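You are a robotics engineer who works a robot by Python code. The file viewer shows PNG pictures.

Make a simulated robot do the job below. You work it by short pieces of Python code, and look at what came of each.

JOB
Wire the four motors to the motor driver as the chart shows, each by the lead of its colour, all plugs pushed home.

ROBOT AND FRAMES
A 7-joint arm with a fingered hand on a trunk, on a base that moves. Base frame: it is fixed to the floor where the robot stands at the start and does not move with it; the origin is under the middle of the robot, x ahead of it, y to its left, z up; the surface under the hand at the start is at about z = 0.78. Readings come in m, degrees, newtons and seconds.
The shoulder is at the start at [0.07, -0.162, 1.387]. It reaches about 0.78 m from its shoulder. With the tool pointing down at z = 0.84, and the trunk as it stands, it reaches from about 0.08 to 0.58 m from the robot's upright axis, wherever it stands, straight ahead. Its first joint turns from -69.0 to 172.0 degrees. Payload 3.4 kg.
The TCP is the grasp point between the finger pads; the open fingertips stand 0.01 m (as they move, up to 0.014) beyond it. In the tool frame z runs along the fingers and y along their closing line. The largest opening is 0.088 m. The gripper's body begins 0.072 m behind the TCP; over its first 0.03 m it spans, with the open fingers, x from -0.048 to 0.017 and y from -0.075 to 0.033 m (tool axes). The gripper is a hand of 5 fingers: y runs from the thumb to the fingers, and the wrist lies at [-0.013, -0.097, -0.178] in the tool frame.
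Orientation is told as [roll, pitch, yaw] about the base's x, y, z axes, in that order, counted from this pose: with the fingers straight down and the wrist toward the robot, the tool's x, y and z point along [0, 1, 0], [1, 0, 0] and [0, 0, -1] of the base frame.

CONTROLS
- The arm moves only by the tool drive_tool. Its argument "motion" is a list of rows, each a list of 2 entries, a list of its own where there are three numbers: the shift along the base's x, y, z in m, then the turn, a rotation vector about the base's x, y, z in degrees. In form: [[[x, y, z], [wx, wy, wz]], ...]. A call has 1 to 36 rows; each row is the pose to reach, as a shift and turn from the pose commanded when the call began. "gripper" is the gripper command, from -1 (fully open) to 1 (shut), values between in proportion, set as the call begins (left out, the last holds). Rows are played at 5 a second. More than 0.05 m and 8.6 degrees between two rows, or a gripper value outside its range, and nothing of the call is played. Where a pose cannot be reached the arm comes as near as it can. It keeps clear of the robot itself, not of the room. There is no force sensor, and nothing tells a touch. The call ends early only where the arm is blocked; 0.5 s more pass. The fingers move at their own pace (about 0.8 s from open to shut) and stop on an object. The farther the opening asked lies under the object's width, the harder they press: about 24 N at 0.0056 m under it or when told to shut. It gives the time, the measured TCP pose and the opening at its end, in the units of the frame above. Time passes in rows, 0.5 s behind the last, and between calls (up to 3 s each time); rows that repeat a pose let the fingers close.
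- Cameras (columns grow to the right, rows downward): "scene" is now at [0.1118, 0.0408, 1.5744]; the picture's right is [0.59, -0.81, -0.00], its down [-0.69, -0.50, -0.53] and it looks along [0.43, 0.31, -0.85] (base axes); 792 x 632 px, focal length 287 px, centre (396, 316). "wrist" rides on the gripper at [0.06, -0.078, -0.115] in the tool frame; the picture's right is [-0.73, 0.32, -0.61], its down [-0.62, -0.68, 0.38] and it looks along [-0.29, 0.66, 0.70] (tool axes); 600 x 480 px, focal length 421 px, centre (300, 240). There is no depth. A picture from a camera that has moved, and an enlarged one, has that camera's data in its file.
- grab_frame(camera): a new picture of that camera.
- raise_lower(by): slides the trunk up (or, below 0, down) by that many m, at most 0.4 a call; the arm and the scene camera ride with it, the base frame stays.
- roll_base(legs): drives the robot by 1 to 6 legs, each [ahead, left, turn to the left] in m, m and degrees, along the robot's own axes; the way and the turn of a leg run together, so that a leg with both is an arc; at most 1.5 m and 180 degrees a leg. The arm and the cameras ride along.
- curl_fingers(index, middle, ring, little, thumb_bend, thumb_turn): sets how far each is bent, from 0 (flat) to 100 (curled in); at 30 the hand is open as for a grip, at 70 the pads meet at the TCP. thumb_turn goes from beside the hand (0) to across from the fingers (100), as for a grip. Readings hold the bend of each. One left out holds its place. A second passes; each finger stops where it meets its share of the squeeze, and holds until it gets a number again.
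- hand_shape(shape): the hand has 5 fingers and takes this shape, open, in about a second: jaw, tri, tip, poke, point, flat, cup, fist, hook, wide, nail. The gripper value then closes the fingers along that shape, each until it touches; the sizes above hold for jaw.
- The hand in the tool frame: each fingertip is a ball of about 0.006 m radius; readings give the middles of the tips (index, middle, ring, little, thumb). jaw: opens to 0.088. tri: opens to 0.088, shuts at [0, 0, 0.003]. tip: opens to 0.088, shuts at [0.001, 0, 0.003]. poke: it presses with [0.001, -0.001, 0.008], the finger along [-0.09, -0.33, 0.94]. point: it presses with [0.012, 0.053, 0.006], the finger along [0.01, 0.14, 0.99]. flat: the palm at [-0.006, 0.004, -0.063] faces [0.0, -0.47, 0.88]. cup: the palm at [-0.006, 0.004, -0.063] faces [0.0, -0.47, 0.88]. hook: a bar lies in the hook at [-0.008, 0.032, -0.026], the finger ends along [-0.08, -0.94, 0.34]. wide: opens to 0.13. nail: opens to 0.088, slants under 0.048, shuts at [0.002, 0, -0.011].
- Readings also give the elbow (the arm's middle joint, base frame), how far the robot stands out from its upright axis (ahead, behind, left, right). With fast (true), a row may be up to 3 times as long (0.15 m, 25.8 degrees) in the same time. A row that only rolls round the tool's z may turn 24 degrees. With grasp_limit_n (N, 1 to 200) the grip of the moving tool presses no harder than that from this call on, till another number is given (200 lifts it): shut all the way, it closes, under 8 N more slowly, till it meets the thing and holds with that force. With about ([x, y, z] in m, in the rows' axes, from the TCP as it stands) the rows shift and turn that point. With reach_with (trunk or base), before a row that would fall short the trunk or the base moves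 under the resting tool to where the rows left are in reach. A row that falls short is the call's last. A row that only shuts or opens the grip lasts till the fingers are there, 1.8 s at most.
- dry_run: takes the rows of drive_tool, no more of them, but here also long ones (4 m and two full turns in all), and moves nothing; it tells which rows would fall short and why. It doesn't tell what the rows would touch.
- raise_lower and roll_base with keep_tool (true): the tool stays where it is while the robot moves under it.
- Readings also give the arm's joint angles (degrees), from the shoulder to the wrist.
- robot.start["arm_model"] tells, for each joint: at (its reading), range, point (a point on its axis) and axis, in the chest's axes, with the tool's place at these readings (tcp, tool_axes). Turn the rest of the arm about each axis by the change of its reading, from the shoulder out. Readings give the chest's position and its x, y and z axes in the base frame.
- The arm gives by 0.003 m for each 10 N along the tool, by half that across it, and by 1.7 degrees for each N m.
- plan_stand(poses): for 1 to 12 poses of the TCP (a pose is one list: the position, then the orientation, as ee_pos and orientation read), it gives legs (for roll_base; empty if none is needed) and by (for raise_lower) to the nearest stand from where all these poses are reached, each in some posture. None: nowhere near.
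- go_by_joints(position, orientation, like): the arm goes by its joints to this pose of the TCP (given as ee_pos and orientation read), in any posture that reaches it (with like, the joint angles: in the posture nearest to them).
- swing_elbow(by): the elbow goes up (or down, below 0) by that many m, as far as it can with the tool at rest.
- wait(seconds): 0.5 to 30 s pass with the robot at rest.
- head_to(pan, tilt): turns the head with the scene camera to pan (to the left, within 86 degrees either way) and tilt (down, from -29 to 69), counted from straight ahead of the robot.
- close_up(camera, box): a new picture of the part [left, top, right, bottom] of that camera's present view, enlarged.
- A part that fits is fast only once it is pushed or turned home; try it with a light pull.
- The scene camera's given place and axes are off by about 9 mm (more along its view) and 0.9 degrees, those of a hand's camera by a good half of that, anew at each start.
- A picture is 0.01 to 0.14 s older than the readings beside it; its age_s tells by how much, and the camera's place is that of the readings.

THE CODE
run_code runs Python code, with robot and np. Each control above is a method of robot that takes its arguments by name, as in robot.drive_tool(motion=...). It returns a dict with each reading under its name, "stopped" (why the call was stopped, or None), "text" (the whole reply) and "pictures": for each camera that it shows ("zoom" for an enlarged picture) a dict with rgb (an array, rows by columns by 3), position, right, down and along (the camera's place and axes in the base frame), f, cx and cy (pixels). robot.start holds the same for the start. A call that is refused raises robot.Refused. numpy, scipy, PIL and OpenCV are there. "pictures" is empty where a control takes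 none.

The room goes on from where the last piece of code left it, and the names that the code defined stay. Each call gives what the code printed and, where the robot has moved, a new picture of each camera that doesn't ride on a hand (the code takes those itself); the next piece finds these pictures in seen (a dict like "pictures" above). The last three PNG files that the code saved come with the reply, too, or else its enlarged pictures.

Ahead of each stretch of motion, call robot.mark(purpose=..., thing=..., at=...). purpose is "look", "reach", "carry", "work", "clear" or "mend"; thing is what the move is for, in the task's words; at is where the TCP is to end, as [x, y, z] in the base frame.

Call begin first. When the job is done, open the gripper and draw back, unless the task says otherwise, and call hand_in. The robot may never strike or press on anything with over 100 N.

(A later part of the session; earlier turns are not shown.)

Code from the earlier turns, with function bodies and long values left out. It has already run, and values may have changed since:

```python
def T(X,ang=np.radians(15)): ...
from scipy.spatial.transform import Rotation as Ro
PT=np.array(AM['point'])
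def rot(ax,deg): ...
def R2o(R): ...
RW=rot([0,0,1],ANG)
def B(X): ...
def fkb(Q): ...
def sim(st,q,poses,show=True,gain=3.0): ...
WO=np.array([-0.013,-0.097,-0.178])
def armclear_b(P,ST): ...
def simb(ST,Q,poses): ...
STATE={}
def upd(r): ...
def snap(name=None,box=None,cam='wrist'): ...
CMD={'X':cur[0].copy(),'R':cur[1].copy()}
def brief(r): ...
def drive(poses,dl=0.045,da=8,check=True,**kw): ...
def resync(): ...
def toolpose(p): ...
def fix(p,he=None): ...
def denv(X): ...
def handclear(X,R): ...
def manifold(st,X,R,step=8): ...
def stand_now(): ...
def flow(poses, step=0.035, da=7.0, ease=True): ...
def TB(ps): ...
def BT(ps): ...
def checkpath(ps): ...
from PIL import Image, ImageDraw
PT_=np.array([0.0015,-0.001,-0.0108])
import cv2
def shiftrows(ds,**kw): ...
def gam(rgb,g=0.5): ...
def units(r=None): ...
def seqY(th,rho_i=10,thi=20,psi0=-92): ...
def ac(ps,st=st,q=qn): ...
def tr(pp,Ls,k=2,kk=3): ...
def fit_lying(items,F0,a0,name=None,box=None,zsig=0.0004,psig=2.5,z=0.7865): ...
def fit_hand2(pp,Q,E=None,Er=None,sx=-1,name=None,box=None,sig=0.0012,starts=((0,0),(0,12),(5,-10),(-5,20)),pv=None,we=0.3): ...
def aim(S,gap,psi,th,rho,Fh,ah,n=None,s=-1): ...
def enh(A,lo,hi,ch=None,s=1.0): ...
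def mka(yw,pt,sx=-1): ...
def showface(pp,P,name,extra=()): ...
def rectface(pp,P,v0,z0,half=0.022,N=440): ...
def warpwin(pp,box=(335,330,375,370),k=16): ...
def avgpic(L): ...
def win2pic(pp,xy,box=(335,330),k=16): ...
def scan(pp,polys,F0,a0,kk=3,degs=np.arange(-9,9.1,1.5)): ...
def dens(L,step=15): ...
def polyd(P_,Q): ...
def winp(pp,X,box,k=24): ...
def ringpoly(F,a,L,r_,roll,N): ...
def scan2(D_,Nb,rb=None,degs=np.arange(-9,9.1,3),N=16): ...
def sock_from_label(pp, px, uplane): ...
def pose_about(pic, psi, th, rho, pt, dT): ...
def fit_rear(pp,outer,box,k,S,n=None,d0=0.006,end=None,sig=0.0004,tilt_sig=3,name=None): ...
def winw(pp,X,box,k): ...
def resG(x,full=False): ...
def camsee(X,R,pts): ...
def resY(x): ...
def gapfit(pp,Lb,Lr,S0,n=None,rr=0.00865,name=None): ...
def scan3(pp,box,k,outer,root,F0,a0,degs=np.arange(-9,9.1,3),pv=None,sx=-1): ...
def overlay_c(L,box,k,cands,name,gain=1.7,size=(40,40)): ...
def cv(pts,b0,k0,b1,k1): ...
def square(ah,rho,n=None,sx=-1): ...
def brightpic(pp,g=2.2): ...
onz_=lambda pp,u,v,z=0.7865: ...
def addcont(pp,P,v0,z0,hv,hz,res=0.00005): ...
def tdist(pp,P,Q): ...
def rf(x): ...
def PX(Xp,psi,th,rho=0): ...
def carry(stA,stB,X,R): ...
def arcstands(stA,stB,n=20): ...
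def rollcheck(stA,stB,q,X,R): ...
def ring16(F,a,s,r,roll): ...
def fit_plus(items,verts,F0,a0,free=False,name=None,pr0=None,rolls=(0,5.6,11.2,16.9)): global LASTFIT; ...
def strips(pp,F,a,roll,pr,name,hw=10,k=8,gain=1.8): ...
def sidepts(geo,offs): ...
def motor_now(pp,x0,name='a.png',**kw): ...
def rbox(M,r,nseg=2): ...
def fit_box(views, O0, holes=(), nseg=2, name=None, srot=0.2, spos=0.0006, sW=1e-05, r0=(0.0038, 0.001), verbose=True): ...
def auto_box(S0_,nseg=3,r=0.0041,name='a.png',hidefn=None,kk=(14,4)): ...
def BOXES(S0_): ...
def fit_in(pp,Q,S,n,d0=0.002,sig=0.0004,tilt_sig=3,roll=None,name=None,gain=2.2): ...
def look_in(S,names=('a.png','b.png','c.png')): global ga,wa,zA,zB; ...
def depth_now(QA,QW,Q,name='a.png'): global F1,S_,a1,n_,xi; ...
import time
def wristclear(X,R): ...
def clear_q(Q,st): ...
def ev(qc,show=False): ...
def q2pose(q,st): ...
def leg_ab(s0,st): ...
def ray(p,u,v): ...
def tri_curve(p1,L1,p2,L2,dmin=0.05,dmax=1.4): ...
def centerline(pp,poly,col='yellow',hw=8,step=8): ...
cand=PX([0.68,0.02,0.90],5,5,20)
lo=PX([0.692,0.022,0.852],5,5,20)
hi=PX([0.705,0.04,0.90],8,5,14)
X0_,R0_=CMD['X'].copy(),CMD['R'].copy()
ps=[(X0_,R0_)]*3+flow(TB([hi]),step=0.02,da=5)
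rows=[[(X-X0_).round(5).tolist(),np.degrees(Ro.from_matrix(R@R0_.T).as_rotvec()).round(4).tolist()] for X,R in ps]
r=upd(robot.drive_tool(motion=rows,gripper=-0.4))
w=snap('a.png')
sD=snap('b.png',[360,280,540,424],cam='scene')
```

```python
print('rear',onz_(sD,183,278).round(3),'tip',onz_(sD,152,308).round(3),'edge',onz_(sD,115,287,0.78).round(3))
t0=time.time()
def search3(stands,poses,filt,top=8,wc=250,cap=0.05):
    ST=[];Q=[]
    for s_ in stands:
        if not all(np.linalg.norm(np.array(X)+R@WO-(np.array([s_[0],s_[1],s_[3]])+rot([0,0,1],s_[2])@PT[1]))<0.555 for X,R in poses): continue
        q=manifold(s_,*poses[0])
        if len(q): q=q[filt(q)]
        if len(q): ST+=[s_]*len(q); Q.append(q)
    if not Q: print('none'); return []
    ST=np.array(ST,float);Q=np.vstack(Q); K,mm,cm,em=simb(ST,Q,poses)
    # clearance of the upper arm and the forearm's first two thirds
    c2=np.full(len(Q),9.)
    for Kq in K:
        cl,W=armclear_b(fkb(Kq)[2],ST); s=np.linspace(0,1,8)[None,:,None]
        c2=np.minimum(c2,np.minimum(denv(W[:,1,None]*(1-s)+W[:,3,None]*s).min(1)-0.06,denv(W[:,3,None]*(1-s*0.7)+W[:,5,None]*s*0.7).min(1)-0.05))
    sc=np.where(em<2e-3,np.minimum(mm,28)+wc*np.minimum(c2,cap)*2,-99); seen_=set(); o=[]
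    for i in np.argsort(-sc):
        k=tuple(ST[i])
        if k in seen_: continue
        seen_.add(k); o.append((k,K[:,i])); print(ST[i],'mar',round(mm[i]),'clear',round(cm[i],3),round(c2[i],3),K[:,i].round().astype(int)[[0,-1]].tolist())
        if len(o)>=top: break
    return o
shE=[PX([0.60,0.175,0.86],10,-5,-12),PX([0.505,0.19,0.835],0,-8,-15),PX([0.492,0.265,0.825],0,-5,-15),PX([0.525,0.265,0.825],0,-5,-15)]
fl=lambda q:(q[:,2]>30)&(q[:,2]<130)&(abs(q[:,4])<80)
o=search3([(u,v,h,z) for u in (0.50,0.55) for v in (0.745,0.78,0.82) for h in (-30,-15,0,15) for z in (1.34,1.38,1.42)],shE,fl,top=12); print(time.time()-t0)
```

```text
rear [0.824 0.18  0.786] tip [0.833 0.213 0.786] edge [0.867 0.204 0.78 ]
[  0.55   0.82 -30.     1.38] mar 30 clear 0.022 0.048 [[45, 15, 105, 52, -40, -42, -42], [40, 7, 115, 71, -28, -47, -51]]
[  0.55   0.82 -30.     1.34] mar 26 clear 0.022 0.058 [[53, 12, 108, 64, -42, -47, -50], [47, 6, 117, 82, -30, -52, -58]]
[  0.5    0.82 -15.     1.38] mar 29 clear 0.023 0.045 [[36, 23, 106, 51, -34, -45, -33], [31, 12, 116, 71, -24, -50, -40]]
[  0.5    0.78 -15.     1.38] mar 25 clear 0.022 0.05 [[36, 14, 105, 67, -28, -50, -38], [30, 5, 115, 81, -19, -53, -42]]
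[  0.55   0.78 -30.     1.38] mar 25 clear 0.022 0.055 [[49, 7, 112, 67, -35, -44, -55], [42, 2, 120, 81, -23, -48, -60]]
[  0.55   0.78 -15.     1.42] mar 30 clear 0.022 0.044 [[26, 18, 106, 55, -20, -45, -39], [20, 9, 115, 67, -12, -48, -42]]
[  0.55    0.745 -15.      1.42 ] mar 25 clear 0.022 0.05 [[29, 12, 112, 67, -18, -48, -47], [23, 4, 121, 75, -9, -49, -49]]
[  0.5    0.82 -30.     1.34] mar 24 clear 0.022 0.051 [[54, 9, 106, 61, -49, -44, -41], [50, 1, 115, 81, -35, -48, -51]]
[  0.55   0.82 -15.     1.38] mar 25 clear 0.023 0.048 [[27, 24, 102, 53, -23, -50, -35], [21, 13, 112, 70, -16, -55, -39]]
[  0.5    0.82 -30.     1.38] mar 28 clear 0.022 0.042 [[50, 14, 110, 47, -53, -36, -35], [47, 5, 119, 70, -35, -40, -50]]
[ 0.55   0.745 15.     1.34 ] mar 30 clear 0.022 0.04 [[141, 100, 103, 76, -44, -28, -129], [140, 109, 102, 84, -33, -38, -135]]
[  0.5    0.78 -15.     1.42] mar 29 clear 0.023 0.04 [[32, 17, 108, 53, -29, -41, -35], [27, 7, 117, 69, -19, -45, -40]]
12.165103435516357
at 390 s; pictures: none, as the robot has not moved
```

```python
s0=stand_now(); pin_=PX([0.816,0.175,0.787],75,3); pre_=PX([0.812,0.165,0.84],75,5); qn=np.array(STATE['joint angles']); s=np.linspace(0,1,15)[:,None]
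print(handclear(*pin_))
for zc in (1.34,1.31):
  st1=(s0[0],s0[1],s0[2],zc); Qm=manifold(st1,*pre_); Qm=Qm[(Qm[:,2]>30)&(Qm[:,2]<135)&(abs(Qm[:,4])<90)]; Qm=Qm[np.argsort(Qm[:,2])]
  for q_ in Qm:
    q1,w1=sim(st1,q_,[pin_],show=False,gain=0); mid=PX([0.73,0.16,0.83],35,0,-4); q2,w2=sim(st1,q1,[PX([0.81,0.17,0.815],73,3),mid],show=False,gain=0)
    st2=(s0[0],s0[1],s0[2],1.41); q3,w3=sim(st2,q2,[PX([0.66,0.165,0.89],15,-3,-8)]+shE,show=False,gain=0)
    c2,X2=clear_q(qn*(1-s)+q_*s,st1)
    print(zc,q_.round(),'path %.3f'%c2.min(),q1.round(),np.round(w1,3),q2.round(),np.round(w2[:2],3),q3.round(),np.round(w3,3))
```

```text
{'cam': 95, 'bar': 109, 'little': 17, 'palm': 19, 'fing': 6}
1.34 [ 19.  30.  37.  40.  47. -57. -63.] path 0.001 [ 32.  33.  38.   6.  54. -40. -88.] [4.14  0.077 0.007] [ 170.  147.  142.    2.  152.  -81. -132.] [ 0.    -0.048] [ 170.  147.  145.    2.  156.  -81. -103.] [ 0.    -0.049  0.64 ]
1.34 [ 21.  27.  45.  40.  40. -60. -66.] path 0.001 [ 32.  33.  46.   6.  46. -40. -89.] [3.862 0.077 0.007] [-66. 147.  40.   2.  56.  81. 172.] [ 0.    -0.109] [-66. 147.  45.   2.  95.  81. 172.] [ 0.    -0.109  1.639]
1.34 [ 24.  25.  53.  40.  33. -62. -70.] path 0.001 [ 33.  33.  54.   6.  39. -41. -89.] [3.613 0.078 0.007] [-66. 147.  43.   2.  50.  81. 172.] [ 0.    -0.112] [-66. 147.  45.   2.  88.  81. 172.] [ 0.    -0.11   1.617]
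1.34 [ 27.  23.  62.  40.  24. -64. -74.] path 0.001 [ 33.  33.  63.   5.  29. -41. -90.] [3.367 0.078 0.007] [-66. 147.  63.   2.  12.  81. 172.] [ 0.    -0.115] [-66. 147.  56.   2.  44.  81. 172.] [ 0.    -0.115  1.48 ]
1.34 [ 34.  21.  78.  40.   9. -66. -81.] path 0.001 [ 34.  33.  80.   5.  14. -41. -91.] [3.11  0.078 0.007] [-66. 147.  55.   2.  28.  81. 172.] [ 0.    -0.114] [-66. 147.  50.   2.  63.  81. 172.] [ 0.    -0.114  1.538]
1.34 [ 40.  21.  94.  40.  -5. -66. -89.] path 0.001 [ 35.  33.  96.   5.  -2. -41. -93.] [3.06  0.078 0.007] [170. 147. 107.   2.  -7.  81. 103.] [ 0.    -0.049] [170. 147. 115.   2. -12.  81. 119.] [ 0.    -0.049  0.654]
1.34 [ 45.  22. 106.  40. -17. -65. -95.] path 0.001 [ 35.  33. 109.   5. -15. -41. -94.] [3.162 0.078 0.007] [ 170.  147.  122.    2.  -83.   71. -172.] [ 0.    -0.049] [ 170.  147.  147.    2.  -75.   63. -172.] [ 0.    -0.049  0.673]
1.34 [ 48.  23. 115.  40. -25. -64. -99.] path -0.002 [ 36.  33. 118.   5. -23. -41. -94.] [3.299 0.078 0.007] [170. 147. 116.   2. -12.  81.  84.] [ 0.    -0.048] [170. 147. 123.   2. -15.  81. 107.] [ 0.    -0.049  0.651]
1.34 [  54.   26.  131.   40.  -39.  -60. -106.] path -0.008 [ 37.  33. 134.   6. -39. -41. -96.] [3.684 0.078 0.007] [ 170.  147.  107.    2.  -75.   81. -172.] [ 0.   -0.05] [ 170.  147.  147.    2.  -77.   64. -172.] [ 0.    -0.049  0.731]
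1.31 [ 16.  29.  38.  52.  45. -64. -56.] path 0.001 [ 20.  28.  37.  37.  46. -52. -67.] [22.847  0.077  0.   ] [  5.  16.  49.  77.  14. -60. -13.] [21.221  0.074] [ -9.   0.  67.  79.   2. -54.   5.] [21.795  0.007  0.   ]
1.31 [ 22.  23.  53.  52.  31. -69. -64.] path 0.001 [ 24.  24.  53.  37.  33. -56. -73.] [17.957  0.077  0.   ] [ 15.   9.  63.  77.   6. -62. -28.] [18.125  0.083] [  2.  -3.  84.  79.  -3. -54. -12.] [20.234  0.016  0.   ]
1.31 [ 29.  19.  68.  52.  17. -73. -73.] path 0.001 [ 29.  21.  69.  37.  19. -59. -80.] [14.66   0.077  0.   ] [ 26.   6.  78.  77.  -2. -63. -43.] [14.529  0.083] [ 13.  -2. 100.  79.  -7. -53. -28.] [20.465  0.016  0.   ]
1.31 [ 37.  17.  83.  52.   3. -74. -82.] path 0.001 [ 35.  20.  84.  37.   5. -60. -87.] [13.196  0.077  0.   ] [ 37.   5.  93.  77. -10. -61. -58.] [12.997  0.083] [ 24.   1. 115.  79. -11. -51. -44.] [22.26   0.016  0.   ]
1.31 [ 45.  17.  98.  52. -11. -74. -91.] path 0.001 [ 40.  20. 100.  37.  -8. -60. -94.] [13.61   0.077  0.   ] [ 47.   7. 108.  77. -17. -58. -72.] [13.427  0.071] [ 33.   7. 129.  79. -14. -48. -60.] [16.737  0.016  0.   ]
1.31 [ 50.  18. 106.  52. -20. -72. -96.] path 0.001 [ 43.  21. 109.  37. -16. -59. -98.] [14.693  0.077  0.   ] [ 53.   9. 116.  77. -20. -56. -80.] [14.577  0.058] [ 37.  11. 137.  79. -15. -46. -69.] [9.162 0.016 0.   ]
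1.31 [  55.   20.  117.   52.  -30.  -70. -103.] path 0.001 [  47.   23.  120.   37.  -26.  -58. -103.] [16.883  0.077  0.   ] [ 60.  13. 126.  77. -24. -53. -91.] [16.914  0.05 ] [ 42.  16. 146.  79. -16. -44. -80.] [0.129 0.016 0.   ]
1.31 [  62.   25.  132.   52.  -43.  -64. -111.] path -0.009 [  52.   26.  136.   37.  -40.  -54. -109.] [11.256  0.077  0.   ] [  68.   20.  139.   77.  -29.  -47. -106.] [7.847 0.052] [ 42.  17. 146.  79. -16. -44. -81.] [0.    0.016 0.004]
at 390 s; pictures: none, as the robot has not moved
```

```python
zc=1.312; dz=s0[3]-zc; pre_=PX([0.80,0.16,0.84],75,3,6)
st1=(s0[0],s0[1],s0[2],zc); Qm=manifold(st1,*pre_,step=4); Qm=Qm[(abs(Qm[:,4])<60)]; q_=Qm[np.abs(Qm[:,2]-84).argmin()]; c2,X2=clear_q(qn*(1-s)+q_*s,s0); print(q_.round(),c2.round(3),X2[::2].round(3).tolist())
robot.mark(purpose='reach',thing='yellow lead, left plug',at=B(pin_[0]).tolist())
if c2.min()>0.008:
    r=upd(robot.go_by_joints(position=B(pre_[0]+[0,0,dz]).tolist(),orientation=R2o(RW@pre_[1]).tolist(),like=q_.tolist())); brief(r); resync()
    snap(); wP0=snap('a.png')
    r=upd(robot.raise_lower(by=-float(dz))); brief(r); resync(); snap(); wP1=snap('b.png')
```

```text
[ 33.  17.  83.  54.  13. -74. -87.] [0.045 0.054 0.06  0.055 0.052 0.05  0.05  0.054 0.059 0.064 0.062 0.062 0.05  0.032 0.012] [[0.709, 0.042, 0.892], [0.7, 0.046, 0.886], [0.698, 0.057, 0.878], [0.704, 0.073, 0.869], [0.717, 0.093, 0.861], [0.739, 0.114, 0.856], [0.767, 0.136, 0.855], [0.802, 0.159, 0.859]]
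t 392.9 stopped None tcp(T) [0.8015 0.1589 0.8582] ori [3.0, -5.7, 0.0] w 0.0614 q [30.8, 15.7, 78.7, 57.6, 15.9, -74.6, -83.2]
   elbow(T) [0.6692 0.4201 1.0951] base [0.3214, 0.8598, -1.3] chest z 1.3412 bend [45.0, 93.0, 95.0, 96.0, 38.0, 100.0]
t 394.5 stopped None tcp(T) [0.8015 0.1594 0.8296] ori [3.0, -5.7, 0.0] w 0.0614 q [31.2, 15.7, 79.4, 57.1, 15.3, -74.5, -83.8]
   elbow(T) [0.6712 0.4202 1.0719] base [0.3214, 0.8598, -1.3] chest z 1.3125 bend [45.0, 93.0, 95.0, 96.0, 38.0, 100.0]
at 395 s; pictures: scene, a.png, b.png
```

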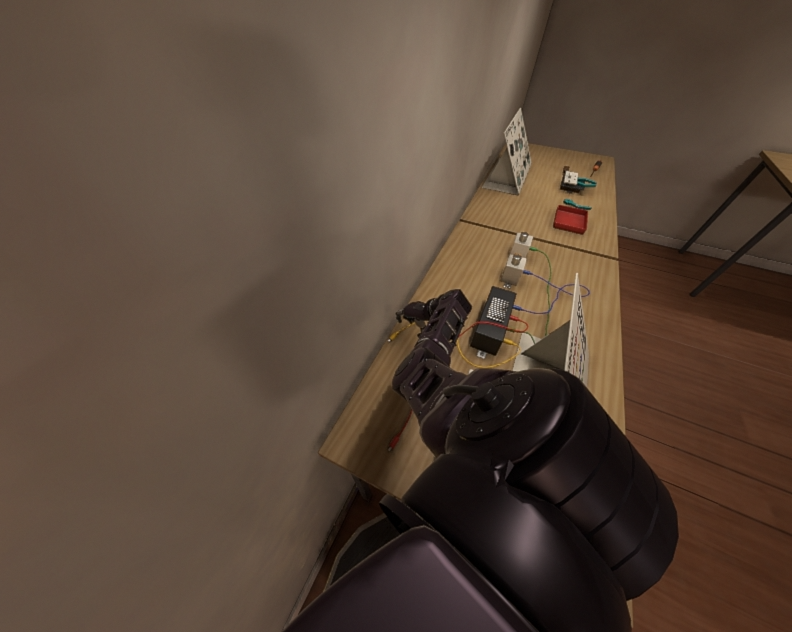

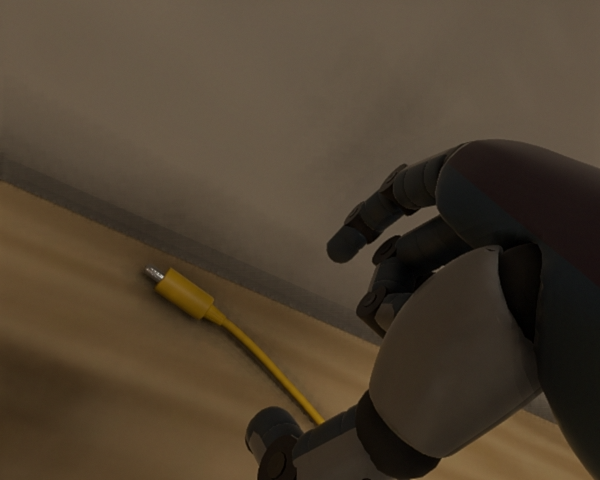

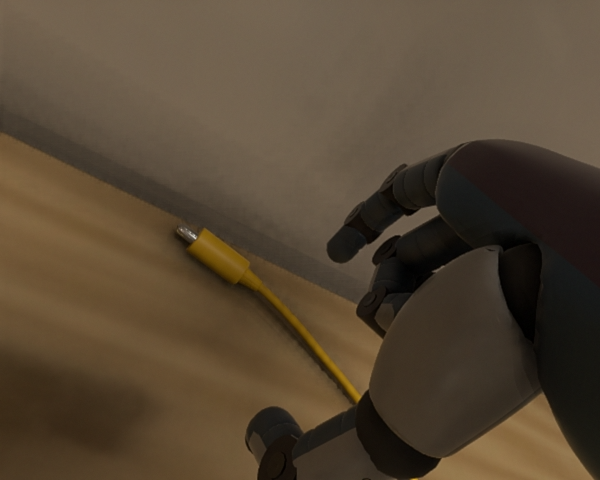

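```python
for pp,a_,b_,e_ in ((wP0,(163,280),(205,307),(250,292)),(wP1,(197,240),(241,271),(260,258))):
    pf=fix(pp); print('front',onz_(pf,*a_).round(4),'rear',onz_(pf,*b_).round(4),'edge',onz_(pf,*e_,0.78).round(4))
g=avgpic([snap(None,[160,200,310,320]) for i in range(4)]); gam(np.clip(g['rgb']*1.5,0,255).astype(np.uint8),0.7).resize((1200,960),Image.BICUBIC).save('a.png')
sD=snap('b.png',[360,280,540,424],cam='scene')
```

```text
front [0.8413 0.193  0.7865] rear [0.836  0.1695 0.7865] edge [0.859  0.1433 0.78  ]
front [0.8483 0.1914 0.7865] rear [0.8427 0.1677 0.7865] edge [0.8599 0.1556 0.78  ]
at 399 s; pictures: a.png, b.png
```

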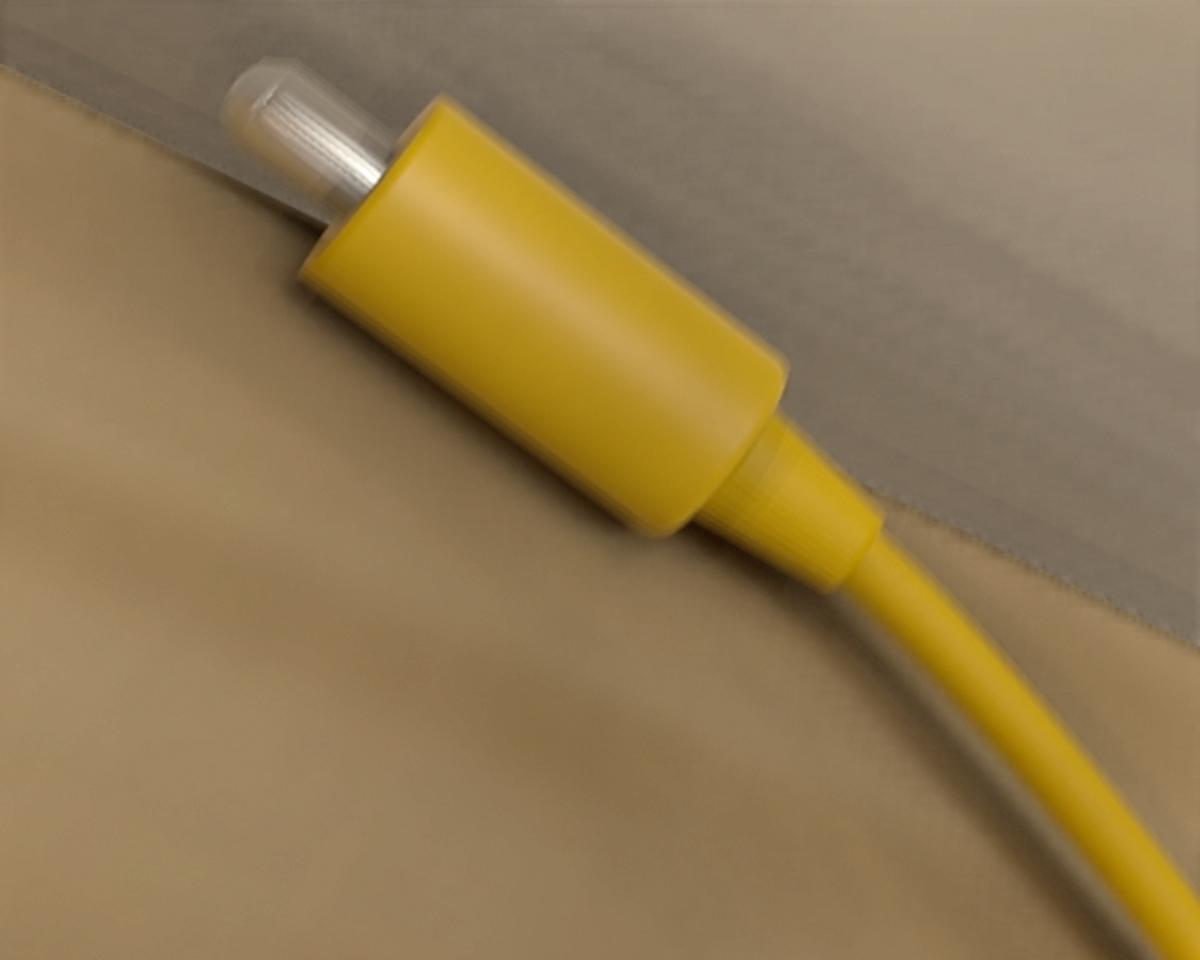

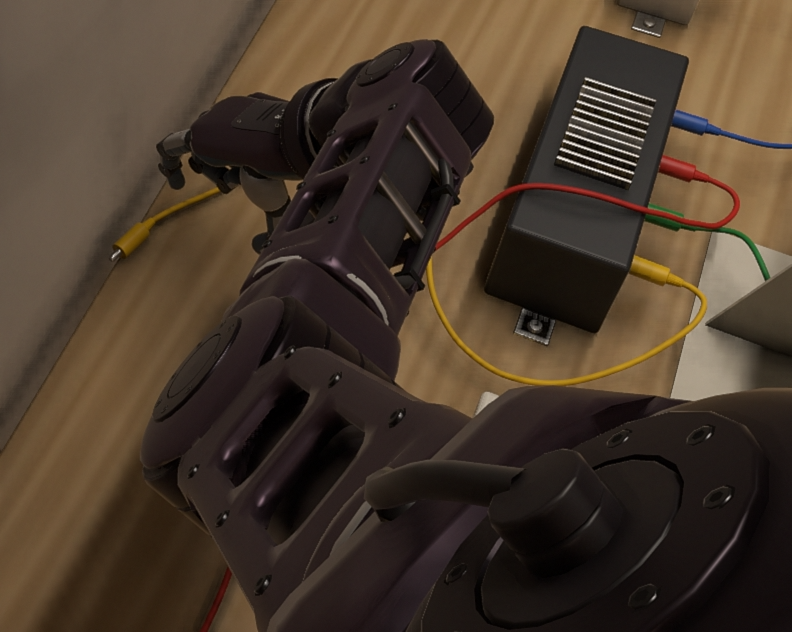

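```python
pf=fix(g); print('front',onz_(pf,372/2,185/2).round(4),'rear',onz_(pf,728/2,448/2).round(4),'boot',onz_(pf,860/2,552/2).round(4),'cord',onz_(pf,1190/2,940/2,0.784).round(4))
for pp,L in ((wP0,[(225,322),(260,353),(295,392),(320,422)]),(wP1,[(262,288),(290,315),(325,358),(357,400)])):
    print([onz_(fix(pp),*uv,0.783).round(3).tolist() for uv in L])
print(onz_(fix(w),*(0,382),0.783).round(3),onz_(fix(w),*(100,366),0.783).round(3),onz_(fix(w),*(180,360),0.785).round(3),onz_(fix(w),*(240,388),0.79).round(3))
Xt,Rt=toolpose(wP1); print([T(Xt+Rt@t).round(3) for t in wP1['tips'][[0,4]]])
```

```text
front [0.8596 0.1893 0.7865] rear [0.8532 0.164  0.7865] boot [0.8503 0.1541 0.7865] cord [0.8355 0.1259 0.784 ]
[[0.834, 0.156, 0.783], [0.825, 0.134, 0.783], [0.811, 0.11, 0.783], [0.8, 0.093, 0.783]]
[[0.841, 0.154, 0.783], [0.833, 0.136, 0.783], [0.818, 0.114, 0.783], [0.803, 0.094, 0.783]]
[0.777 0.062 0.783] [0.752 0.032 0.783] [0.723 0.004 0.785] [ 0.688 -0.003  0.79 ]
[array([0.836, 0.149, 0.835]), array([0.765, 0.167, 0.83 ])]
at 399 s; pictures: none, as the robot has not moved
```

```python
def yellow_pts(pp,z=0.783):
    im=pp['rgb'].astype(float); m=((np.minimum(im[...,0],1.3*im[...,1])-im[...,2])/(im[...,0]+5)>0.78)&(im[...,0]>45)&(im[...,1]>0.6*im[...,0])
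    m=cv2.erode(m.astype(np.uint8),np.ones((3,3),np.uint8))>0; v,u=np.nonzero(m); p=fix(pp)
    d=np.array(p['along'])+((u+0.5-p['cx'])/p['f'])[:,None]*np.array(p['right'])+((v+0.5-p['cy'])/p['f'])[:,None]*np.array(p['down'])
    X=np.array(p['position'])+d*((z-p['position'][2])/d[:,2])[:,None]; return X@RW
robot.mark(purpose='mend',thing='yellow lead, whose plug rolls off the back edge',at=B([0.812,0.105,0.777]).tolist())
wq0=snap()
r=upd(robot.raise_lower(by=-0.028)); resync(); wq1=snap()
c_=np.array([0.812,0.105]); ps_=48.0
try:
    P=yellow_pts(wq1); P=P[(P[:,0]>0.795)&(P[:,0]<0.84)&(P[:,1]>0.03)&(P[:,1]<0.2)]
    if len(P)>40:
        k_=np.polyfit(P[:,0]-0.812,P[:,1],1); c_=np.array([0.812,np.clip(k_[1],0.085,0.16)]); ps_=float(np.clip(np.degrees(np.arctan(k_[0])),20,60))
except Exception as e: print(e)
tg=PX([c_[0],c_[1],0.7868],ps_,3,0); mid=PX([c_[0]-0.002,c_[1]+0.004,0.812],ps_+3,3,1)
r=drive(TB([mid,tg]),dl=0.03,da=8)
if r is not None:
    wq2=snap(); r=shiftrows([[0,0,-0.0005]]*5,gripper=1,grasp_limit_n=8)
w=snap(); sD=snap('b.png',[360,280,540,424],cam='scene')
print(c_,ps_,len(P),w['tips'][[0,4]])
Image.fromarray(np.vstack([np.hstack([wq0['rgb'],wq1['rgb']]),np.hstack([wq2['rgb'],w['rgb']])])).point(lambda v:min(255,int(255*(v/255)**0.7))).save('a.png')
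```

```text
t 401.7 stopped None tcp(T) [0.8118 0.1018 0.7847] ori [3.3, -0.3, -27.3] w 0.0609 q [37.4, 22.7, 80.3, 36.8, -0.6, -46.9, -57.8]
   elbow(T) [0.6747 0.3829 1.0691] base [0.3214, 0.8598, -1.3] chest z 1.2856 bend [45.0, 93.0, 95.0, 96.0, 38.0, 100.0]
t 403.2 stopped None tcp(T) [0.8127 0.1036 0.7747] ori [3.2, -0.4, -27.0] w 0.0249 q [36.9, 22.3, 80.6, 36.6, 0.4, -46.1, -58.9]
   elbow(T) [0.676  0.3838 1.067 ] base [0.3215, 0.8598, -1.3] chest z 1.2844 bend [71.0, 93.0, 95.0, 96.0, 47.0, 100.0]
[0.812 0.105] 48.0 23 [[ 0.0021  0.015  -0.0112]
 [ 0.001  -0.0217 -0.0118]]
at 403 s; pictures: scene, b.png, a.png
```

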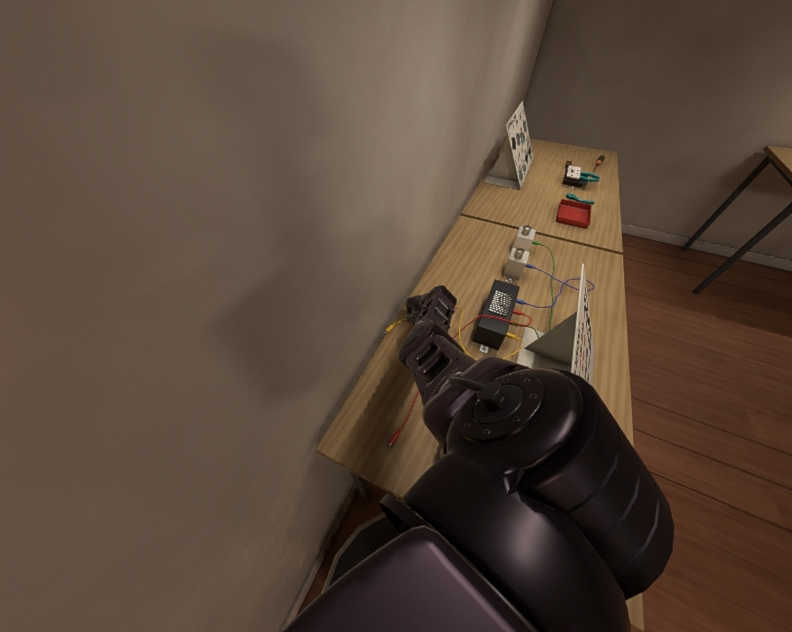

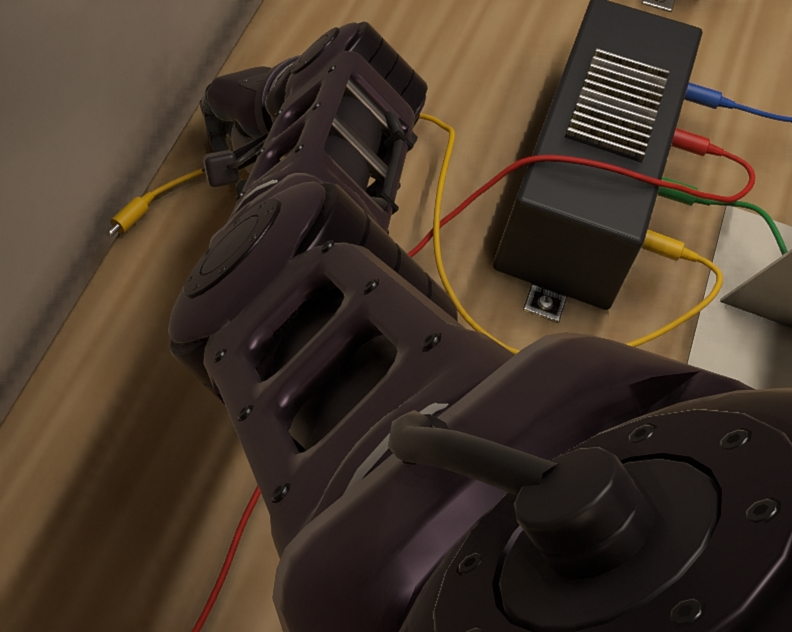

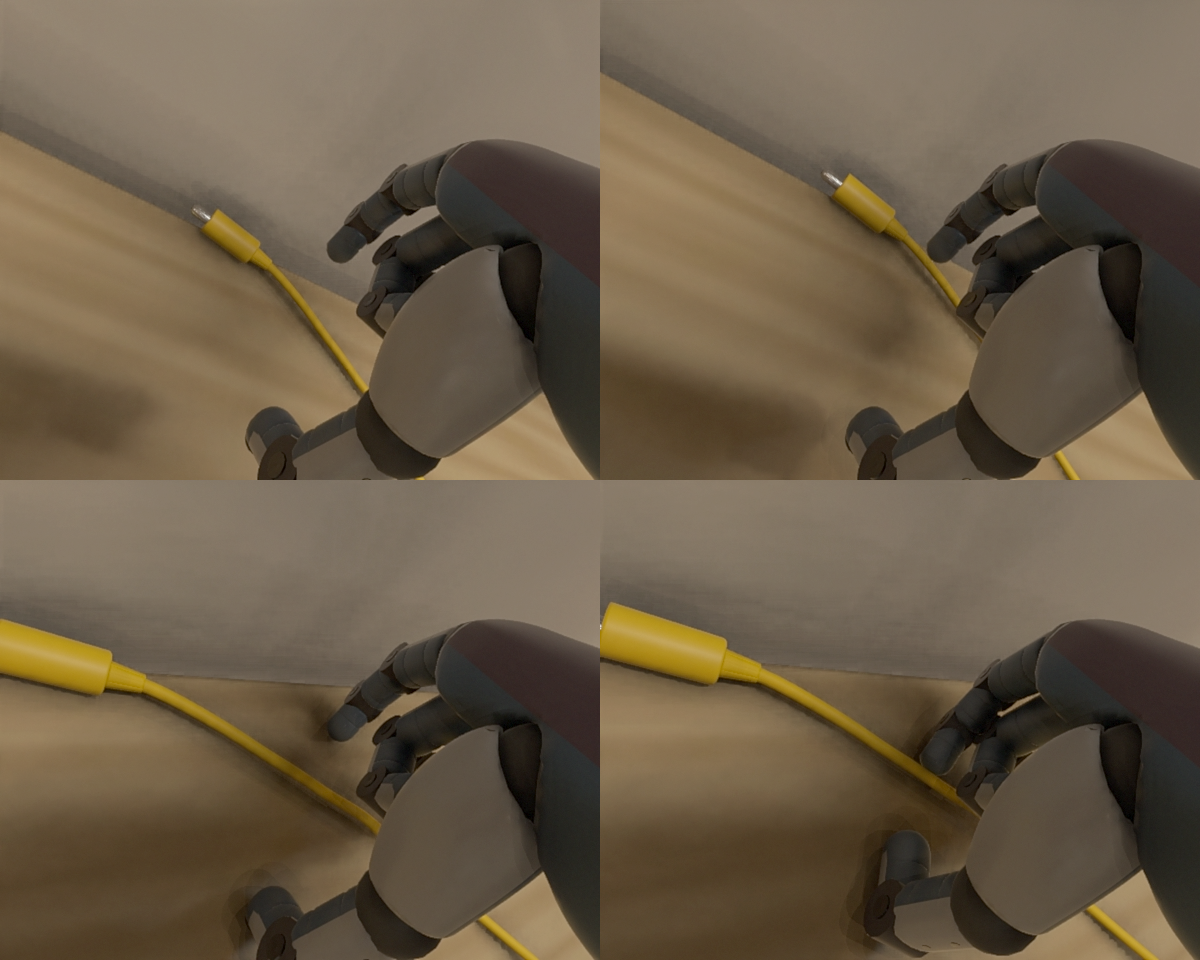

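```python
r=shiftrows([[0,0,0]])
w=snap('a.png'); g=avgpic([snap(None,[250,240,400,360]) for i in range(2)]); gam(np.clip(g['rgb']*1.8,0,255).astype(np.uint8),0.7).resize((1200,960),Image.BICUBIC).save('b.png'); print(w['tips'][[0,4]])
```

```text
t 403.9 stopped None tcp(T) [0.8126 0.1036 0.7748] ori [3.2, -0.4, -27.0] w 0.0056 q [36.9, 22.3, 80.6, 36.6, 0.4, -46.1, -58.9]
   elbow(T) [0.676  0.3838 1.067 ] base [0.3214, 0.8598, -1.3] chest z 1.2844 bend [75.0, 93.0, 95.0, 96.0, 50.0, 100.0]
[[ 0.0026  0.0055 -0.0099]
 [ 0.002  -0.0134 -0.0108]]
at 405 s; pictures: scene, a.png, b.png
```

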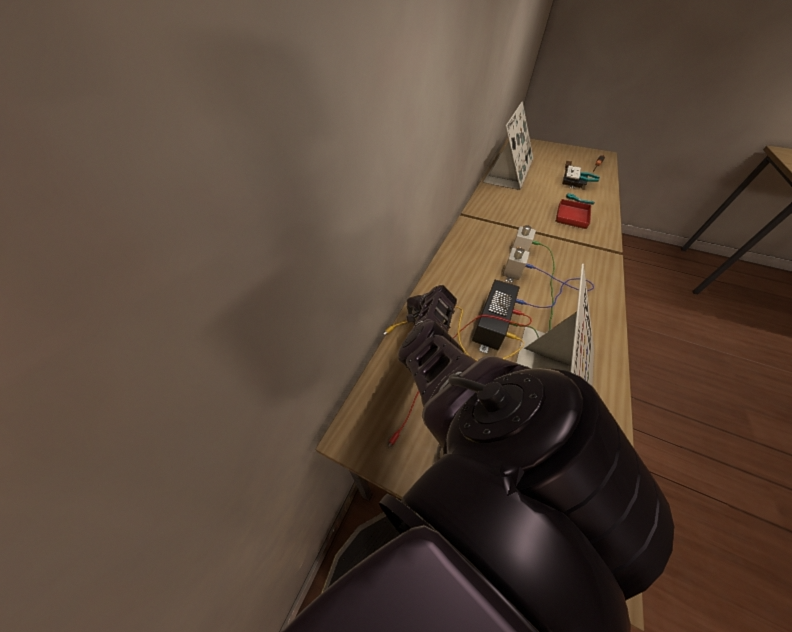

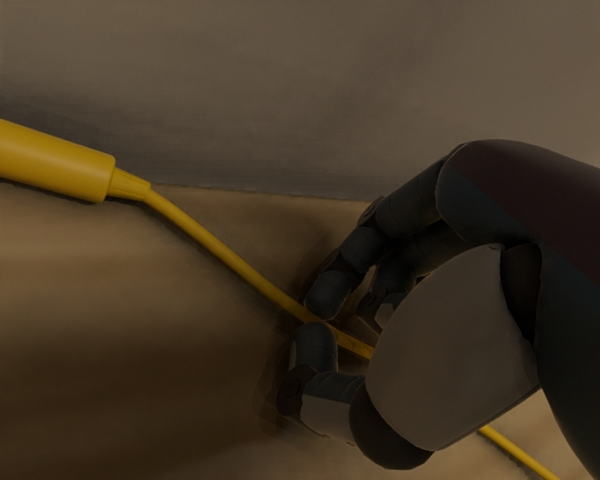

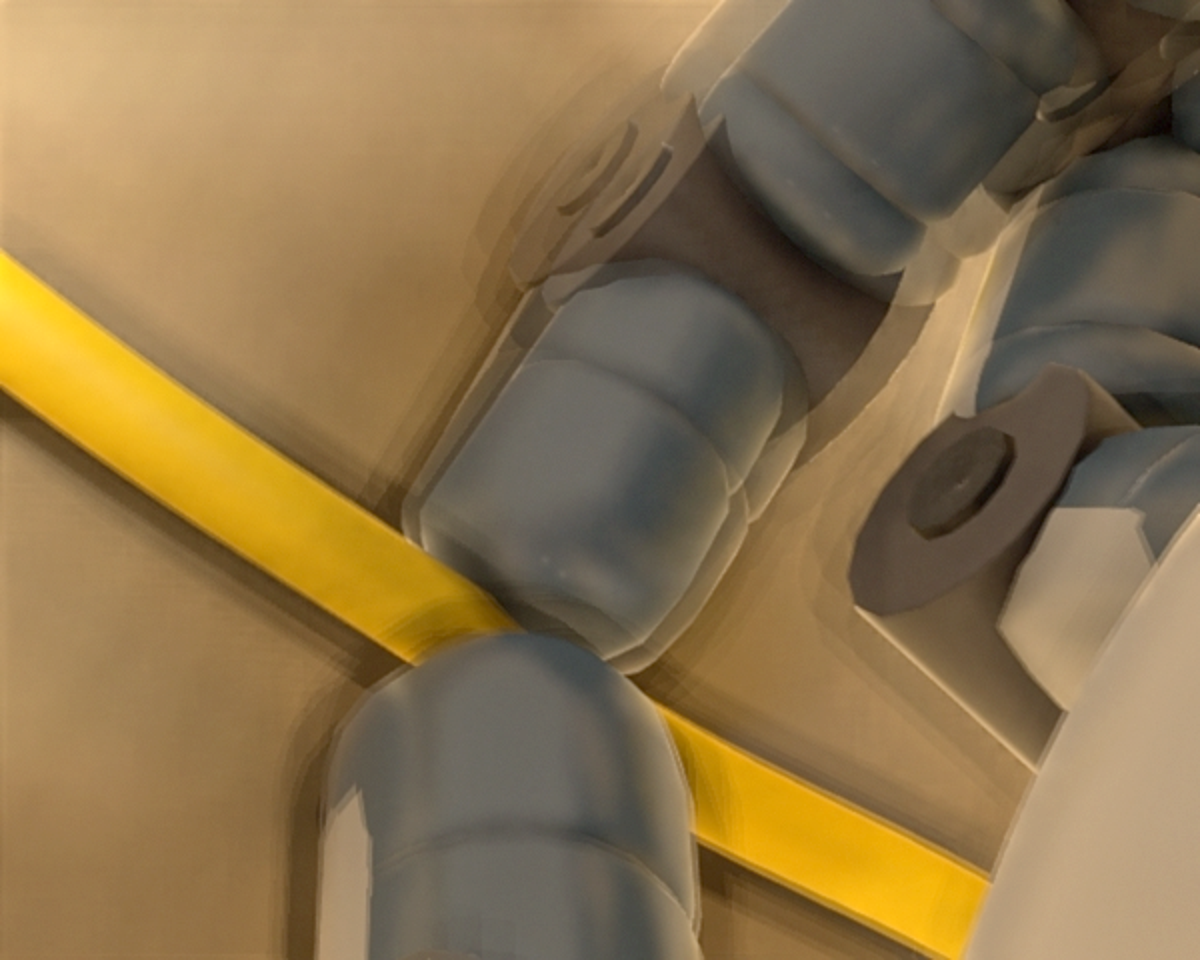

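```python
tg=PX([0.752,0.093,0.7868],42,3,0)
robot.mark(purpose='mend',thing='yellow lead, drawing its plug off the back edge',at=B(tg[0]).tolist())
ps=flow(TB([tg]),step=0.009,da=3); checkpath(ps); r=drive(ps,dl=0.049,da=8.5)
snap(); w=snap('a.png'); sD=snap('b.png',[360,280,540,424],cam='scene'); print(w['tips'][[0,4]])
```

```text
10 rows; end q [ 32.  24.  85.  42.   3. -49. -58.] margin 30 armclear 0.046 err 0.0000 {'cam': 61, 'bar': 85, 'little': 16, 'palm': 31, 'fing': 6}
t 406.9 stopped None tcp(T) [0.751  0.0911 0.7771] ori [3.2, -0.1, -33.0] w 0.0 q [32.9, 21.4, 85.5, 46.6, 1.9, -51.7, -58.8]
   elbow(T) [0.661  0.392  1.0517] base [0.3214, 0.8598, -1.3] chest z 1.2827 bend [76.0, 100.0, 100.0, 100.0, 50.0, 100.0]
[[ 0.0026  0.0024 -0.0099]
 [ 0.002  -0.0097 -0.0106]]
at 407 s; pictures: scene, a.png, b.png
```

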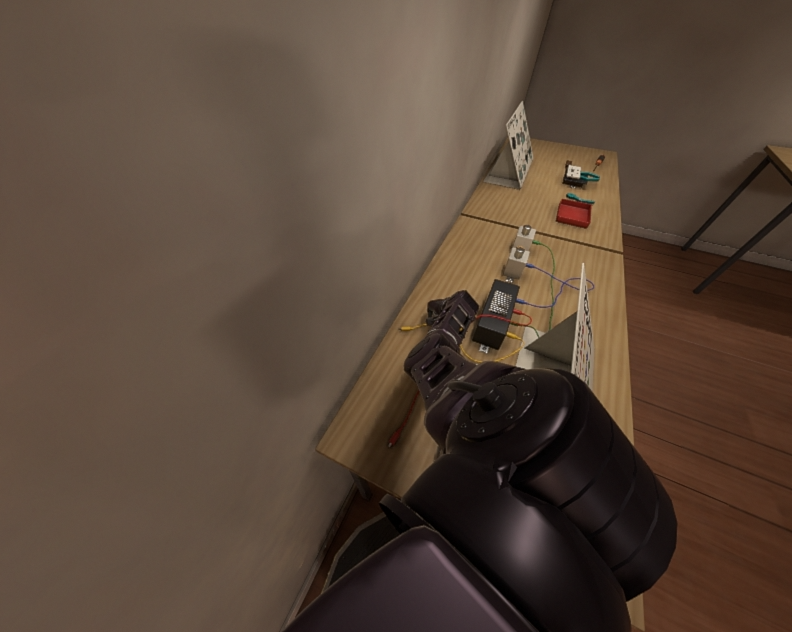

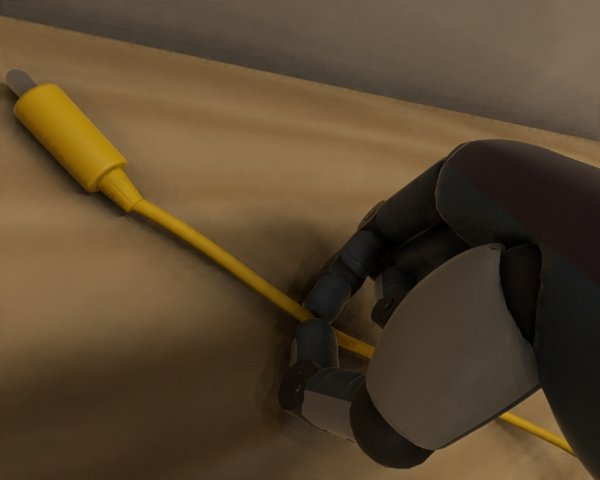

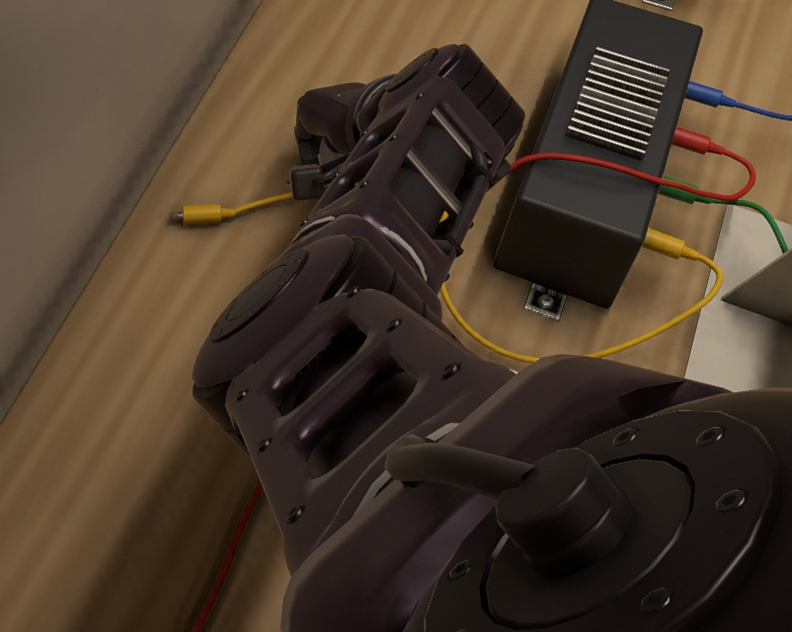

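```python
g=avgpic([snap(None,[0,60,200,220]) for i in range(3)]); gam(np.clip(g['rgb']*1.3,0,255).astype(np.uint8),0.7).resize((1200,960),Image.BICUBIC).save('a.png')
pf=fix(w); print([onz_(pf,*uv,z).round(4).tolist() for uv,z in (((35,100),0.7865),((108,178),0.7865),((137,205),0.786),((200,243),0.784),((260,285),0.783),((305,316),0.783))])
Xt,Rt=toolpose(w); print(T(Xt+Rt@PT_),T(Xt+Rt@w['tips'][[0,4]].mean(0)))
```

```text
[[0.8283, 0.1603, 0.7865], [0.8045, 0.1473, 0.7865], [0.7961, 0.1414, 0.786], [0.7836, 0.1253, 0.784], [0.7676, 0.1092, 0.783], [0.7544, 0.0965, 0.783]]
[0.7516 0.0921 0.7876] [0.7504 0.0946 0.7871]
at 407 s; pictures: a.png
```

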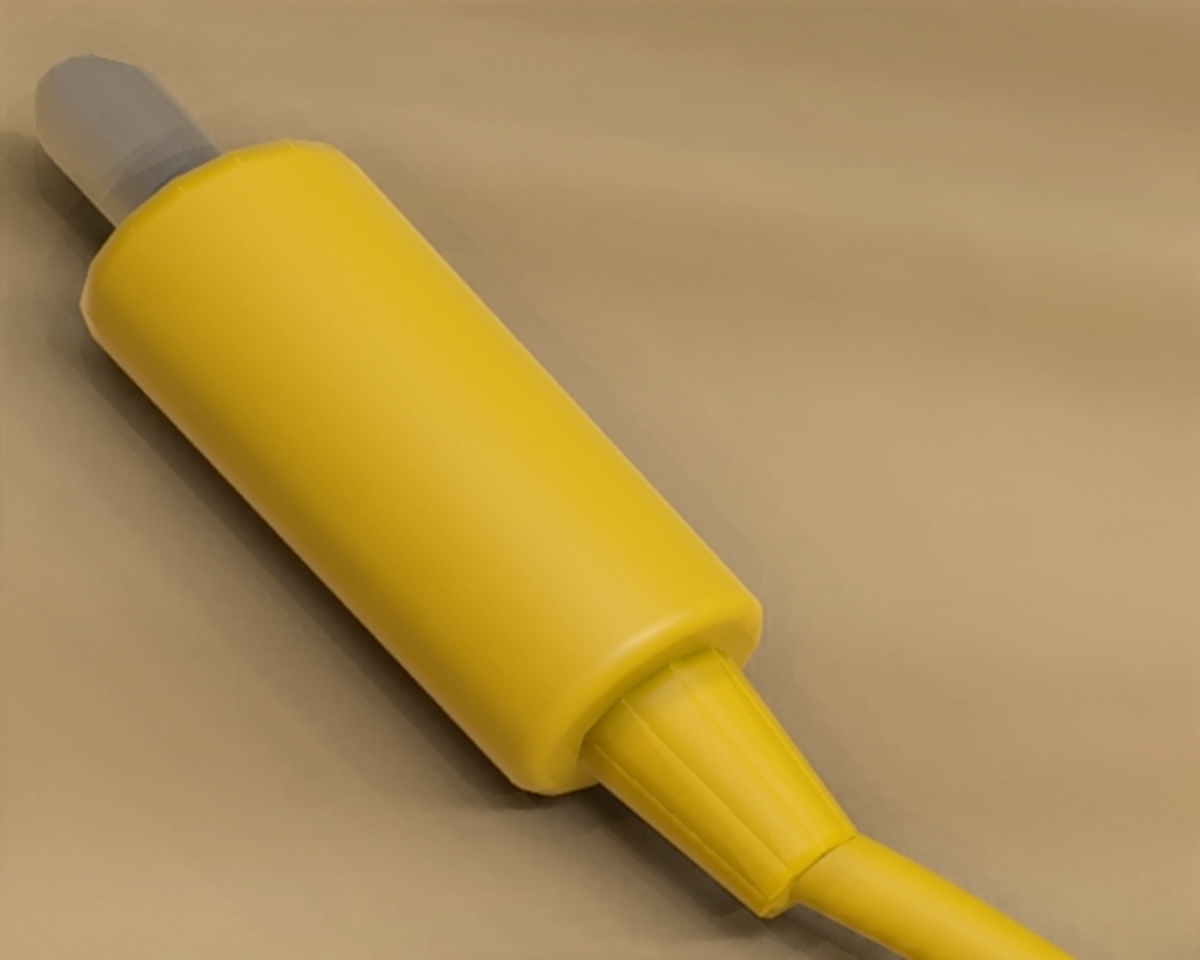

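```python
Qg=tr(g,[[(360,167),(750,592)],[(100,342),(505,775)],[(82,295),(92,262)],[(230,152),(285,140)],[(295,140),(328,144)],[(762,610),(760,638)],[(525,790),(555,795)],[(562,794),(592,786)]],k=2,kk=3)
FL,aLw=fit_lying([(g,Qg,None)],B([0.8283,0.1603,0.7865]),B([np.cos(0.5),np.sin(0.5),0]))
rear=T(FL-0.026*aLw); psi_=np.degrees(np.arctan2(T(aLw)[1],T(aLw)[0])); rt_=np.array([np.sin(np.radians(psi_)),-np.cos(np.radians(psi_)),0])
Xp=rear-0.0052*T(aLw)+0.0018*rt_; Xp[2]=0.7872; tg=PX(Xp,psi_,3,0); print(Xp,psi_,handclear(*tg))
robot.mark(purpose='reach',thing='yellow lead, left plug',at=B(tg[0]).tolist())
Xt,Rt=toolpose(w); dX=CMD['X']-Xt; dX[2]=0; dR=CMD['R']@Rt.T
way=[PX([0.769,0.108,0.788],44,3),PX([0.785,0.1245,0.788],42,3),PX([0.7945,0.1375,0.7878],35,3),tg]
X0_,R0_=CMD['X'].copy(),CMD['R'].copy()
ps=[(X0_,R0_)]*2+flow([(X+dX,dR@R) for X,R in TB(way)],step=0.011,da=4); checkpath(ps)
rows=[[(X-X0_).round(5).tolist(),np.degrees(Ro.from_matrix(R@R0_.T).as_rotvec()).round(4).tolist()] for X,R in ps]
r=upd(robot.drive_tool(motion=rows,gripper=0.75,grasp_limit_n=8)); brief(r); CMD['X'],CMD['R']=ps[-1]
snap(); w=snap('a.png'); g=snap('c.png',[200,230,380,374]); print(T(toolpose(w)[0]),w['tips'][[0,4]])
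```

```text
cost 8.7 F [0.8261 0.1608 0.7892] rear [0.804  0.1473 0.787 ] psi 31.3 pitch 5.1
[0.8005 0.1431 0.7872] 31.346157308662214 {'cam': 46, 'bar': 70, 'little': 17, 'palm': 38, 'fing': 6}
12 rows; end q [ 37.   7.  86.  61. -10. -47. -45.] margin 29 armclear 0.046 err 0.0000 {'cam': 45, 'bar': 69, 'little': 17, 'palm': 38, 'fing': 6}
t 410.6 stopped None tcp(T) [0.8015 0.1415 0.7774] ori [2.9, -0.5, -43.5] w 0.0122 q [36.8, 5.3, 85.4, 63.5, -8.9, -47.3, -44.9]
   elbow(T) [0.7178 0.4637 1.0423] base [0.3214, 0.8598, -1.3] chest z 1.2833 bend [73.0, 93.0, 95.0, 96.0, 50.0, 100.0]
[0.801  0.142  0.7773] [[ 0.0023  0.0118 -0.0103]
 [ 0.0022 -0.013  -0.0105]]
at 411 s; pictures: scene, a.png, c.png
```

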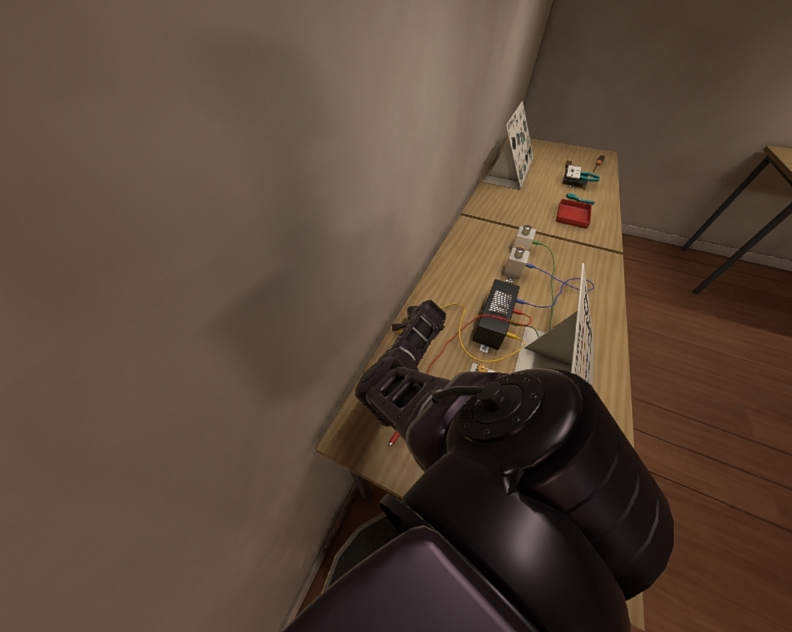

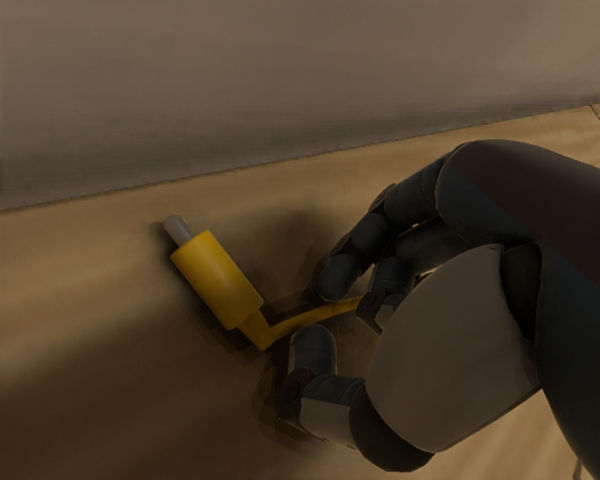

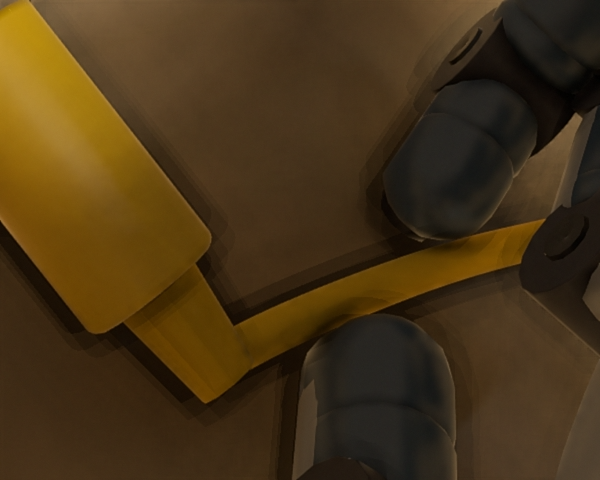

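```python
w=snap('a.png'); pf=fix(w); print([onz_(pf,*uv,z).round(4).tolist() for uv,z in (((190,243),0.7865),((245,315),0.7865),((266,343),0.786),((290,327),0.784),((325,312),0.783),((358,303),0.783))])
Xt,Rt=toolpose(w); print([T(Xt+Rt@t).round(4) for t in w['tips'][[0,4]]])
sD=snap('b.png',[360,270,540,414],cam='scene'); print([onz_(sD,*uv,0.785).round(3).tolist() for uv in ((385,155),(440,155),(447,220))])
```

```text
[[0.8391, 0.1745, 0.7865], [0.8139, 0.1693, 0.7865], [0.804, 0.167, 0.786], [0.8043, 0.1551, 0.784], [0.8026, 0.138, 0.783], [0.7991, 0.1214, 0.783]]
[array([0.8086, 0.1329, 0.7878]), array([0.7956, 0.154 , 0.7878])]
[[0.737, 0.015, 0.785], [0.7, -0.002, 0.785], [0.676, 0.055, 0.785]]
at 411 s; pictures: a.png, b.png
```

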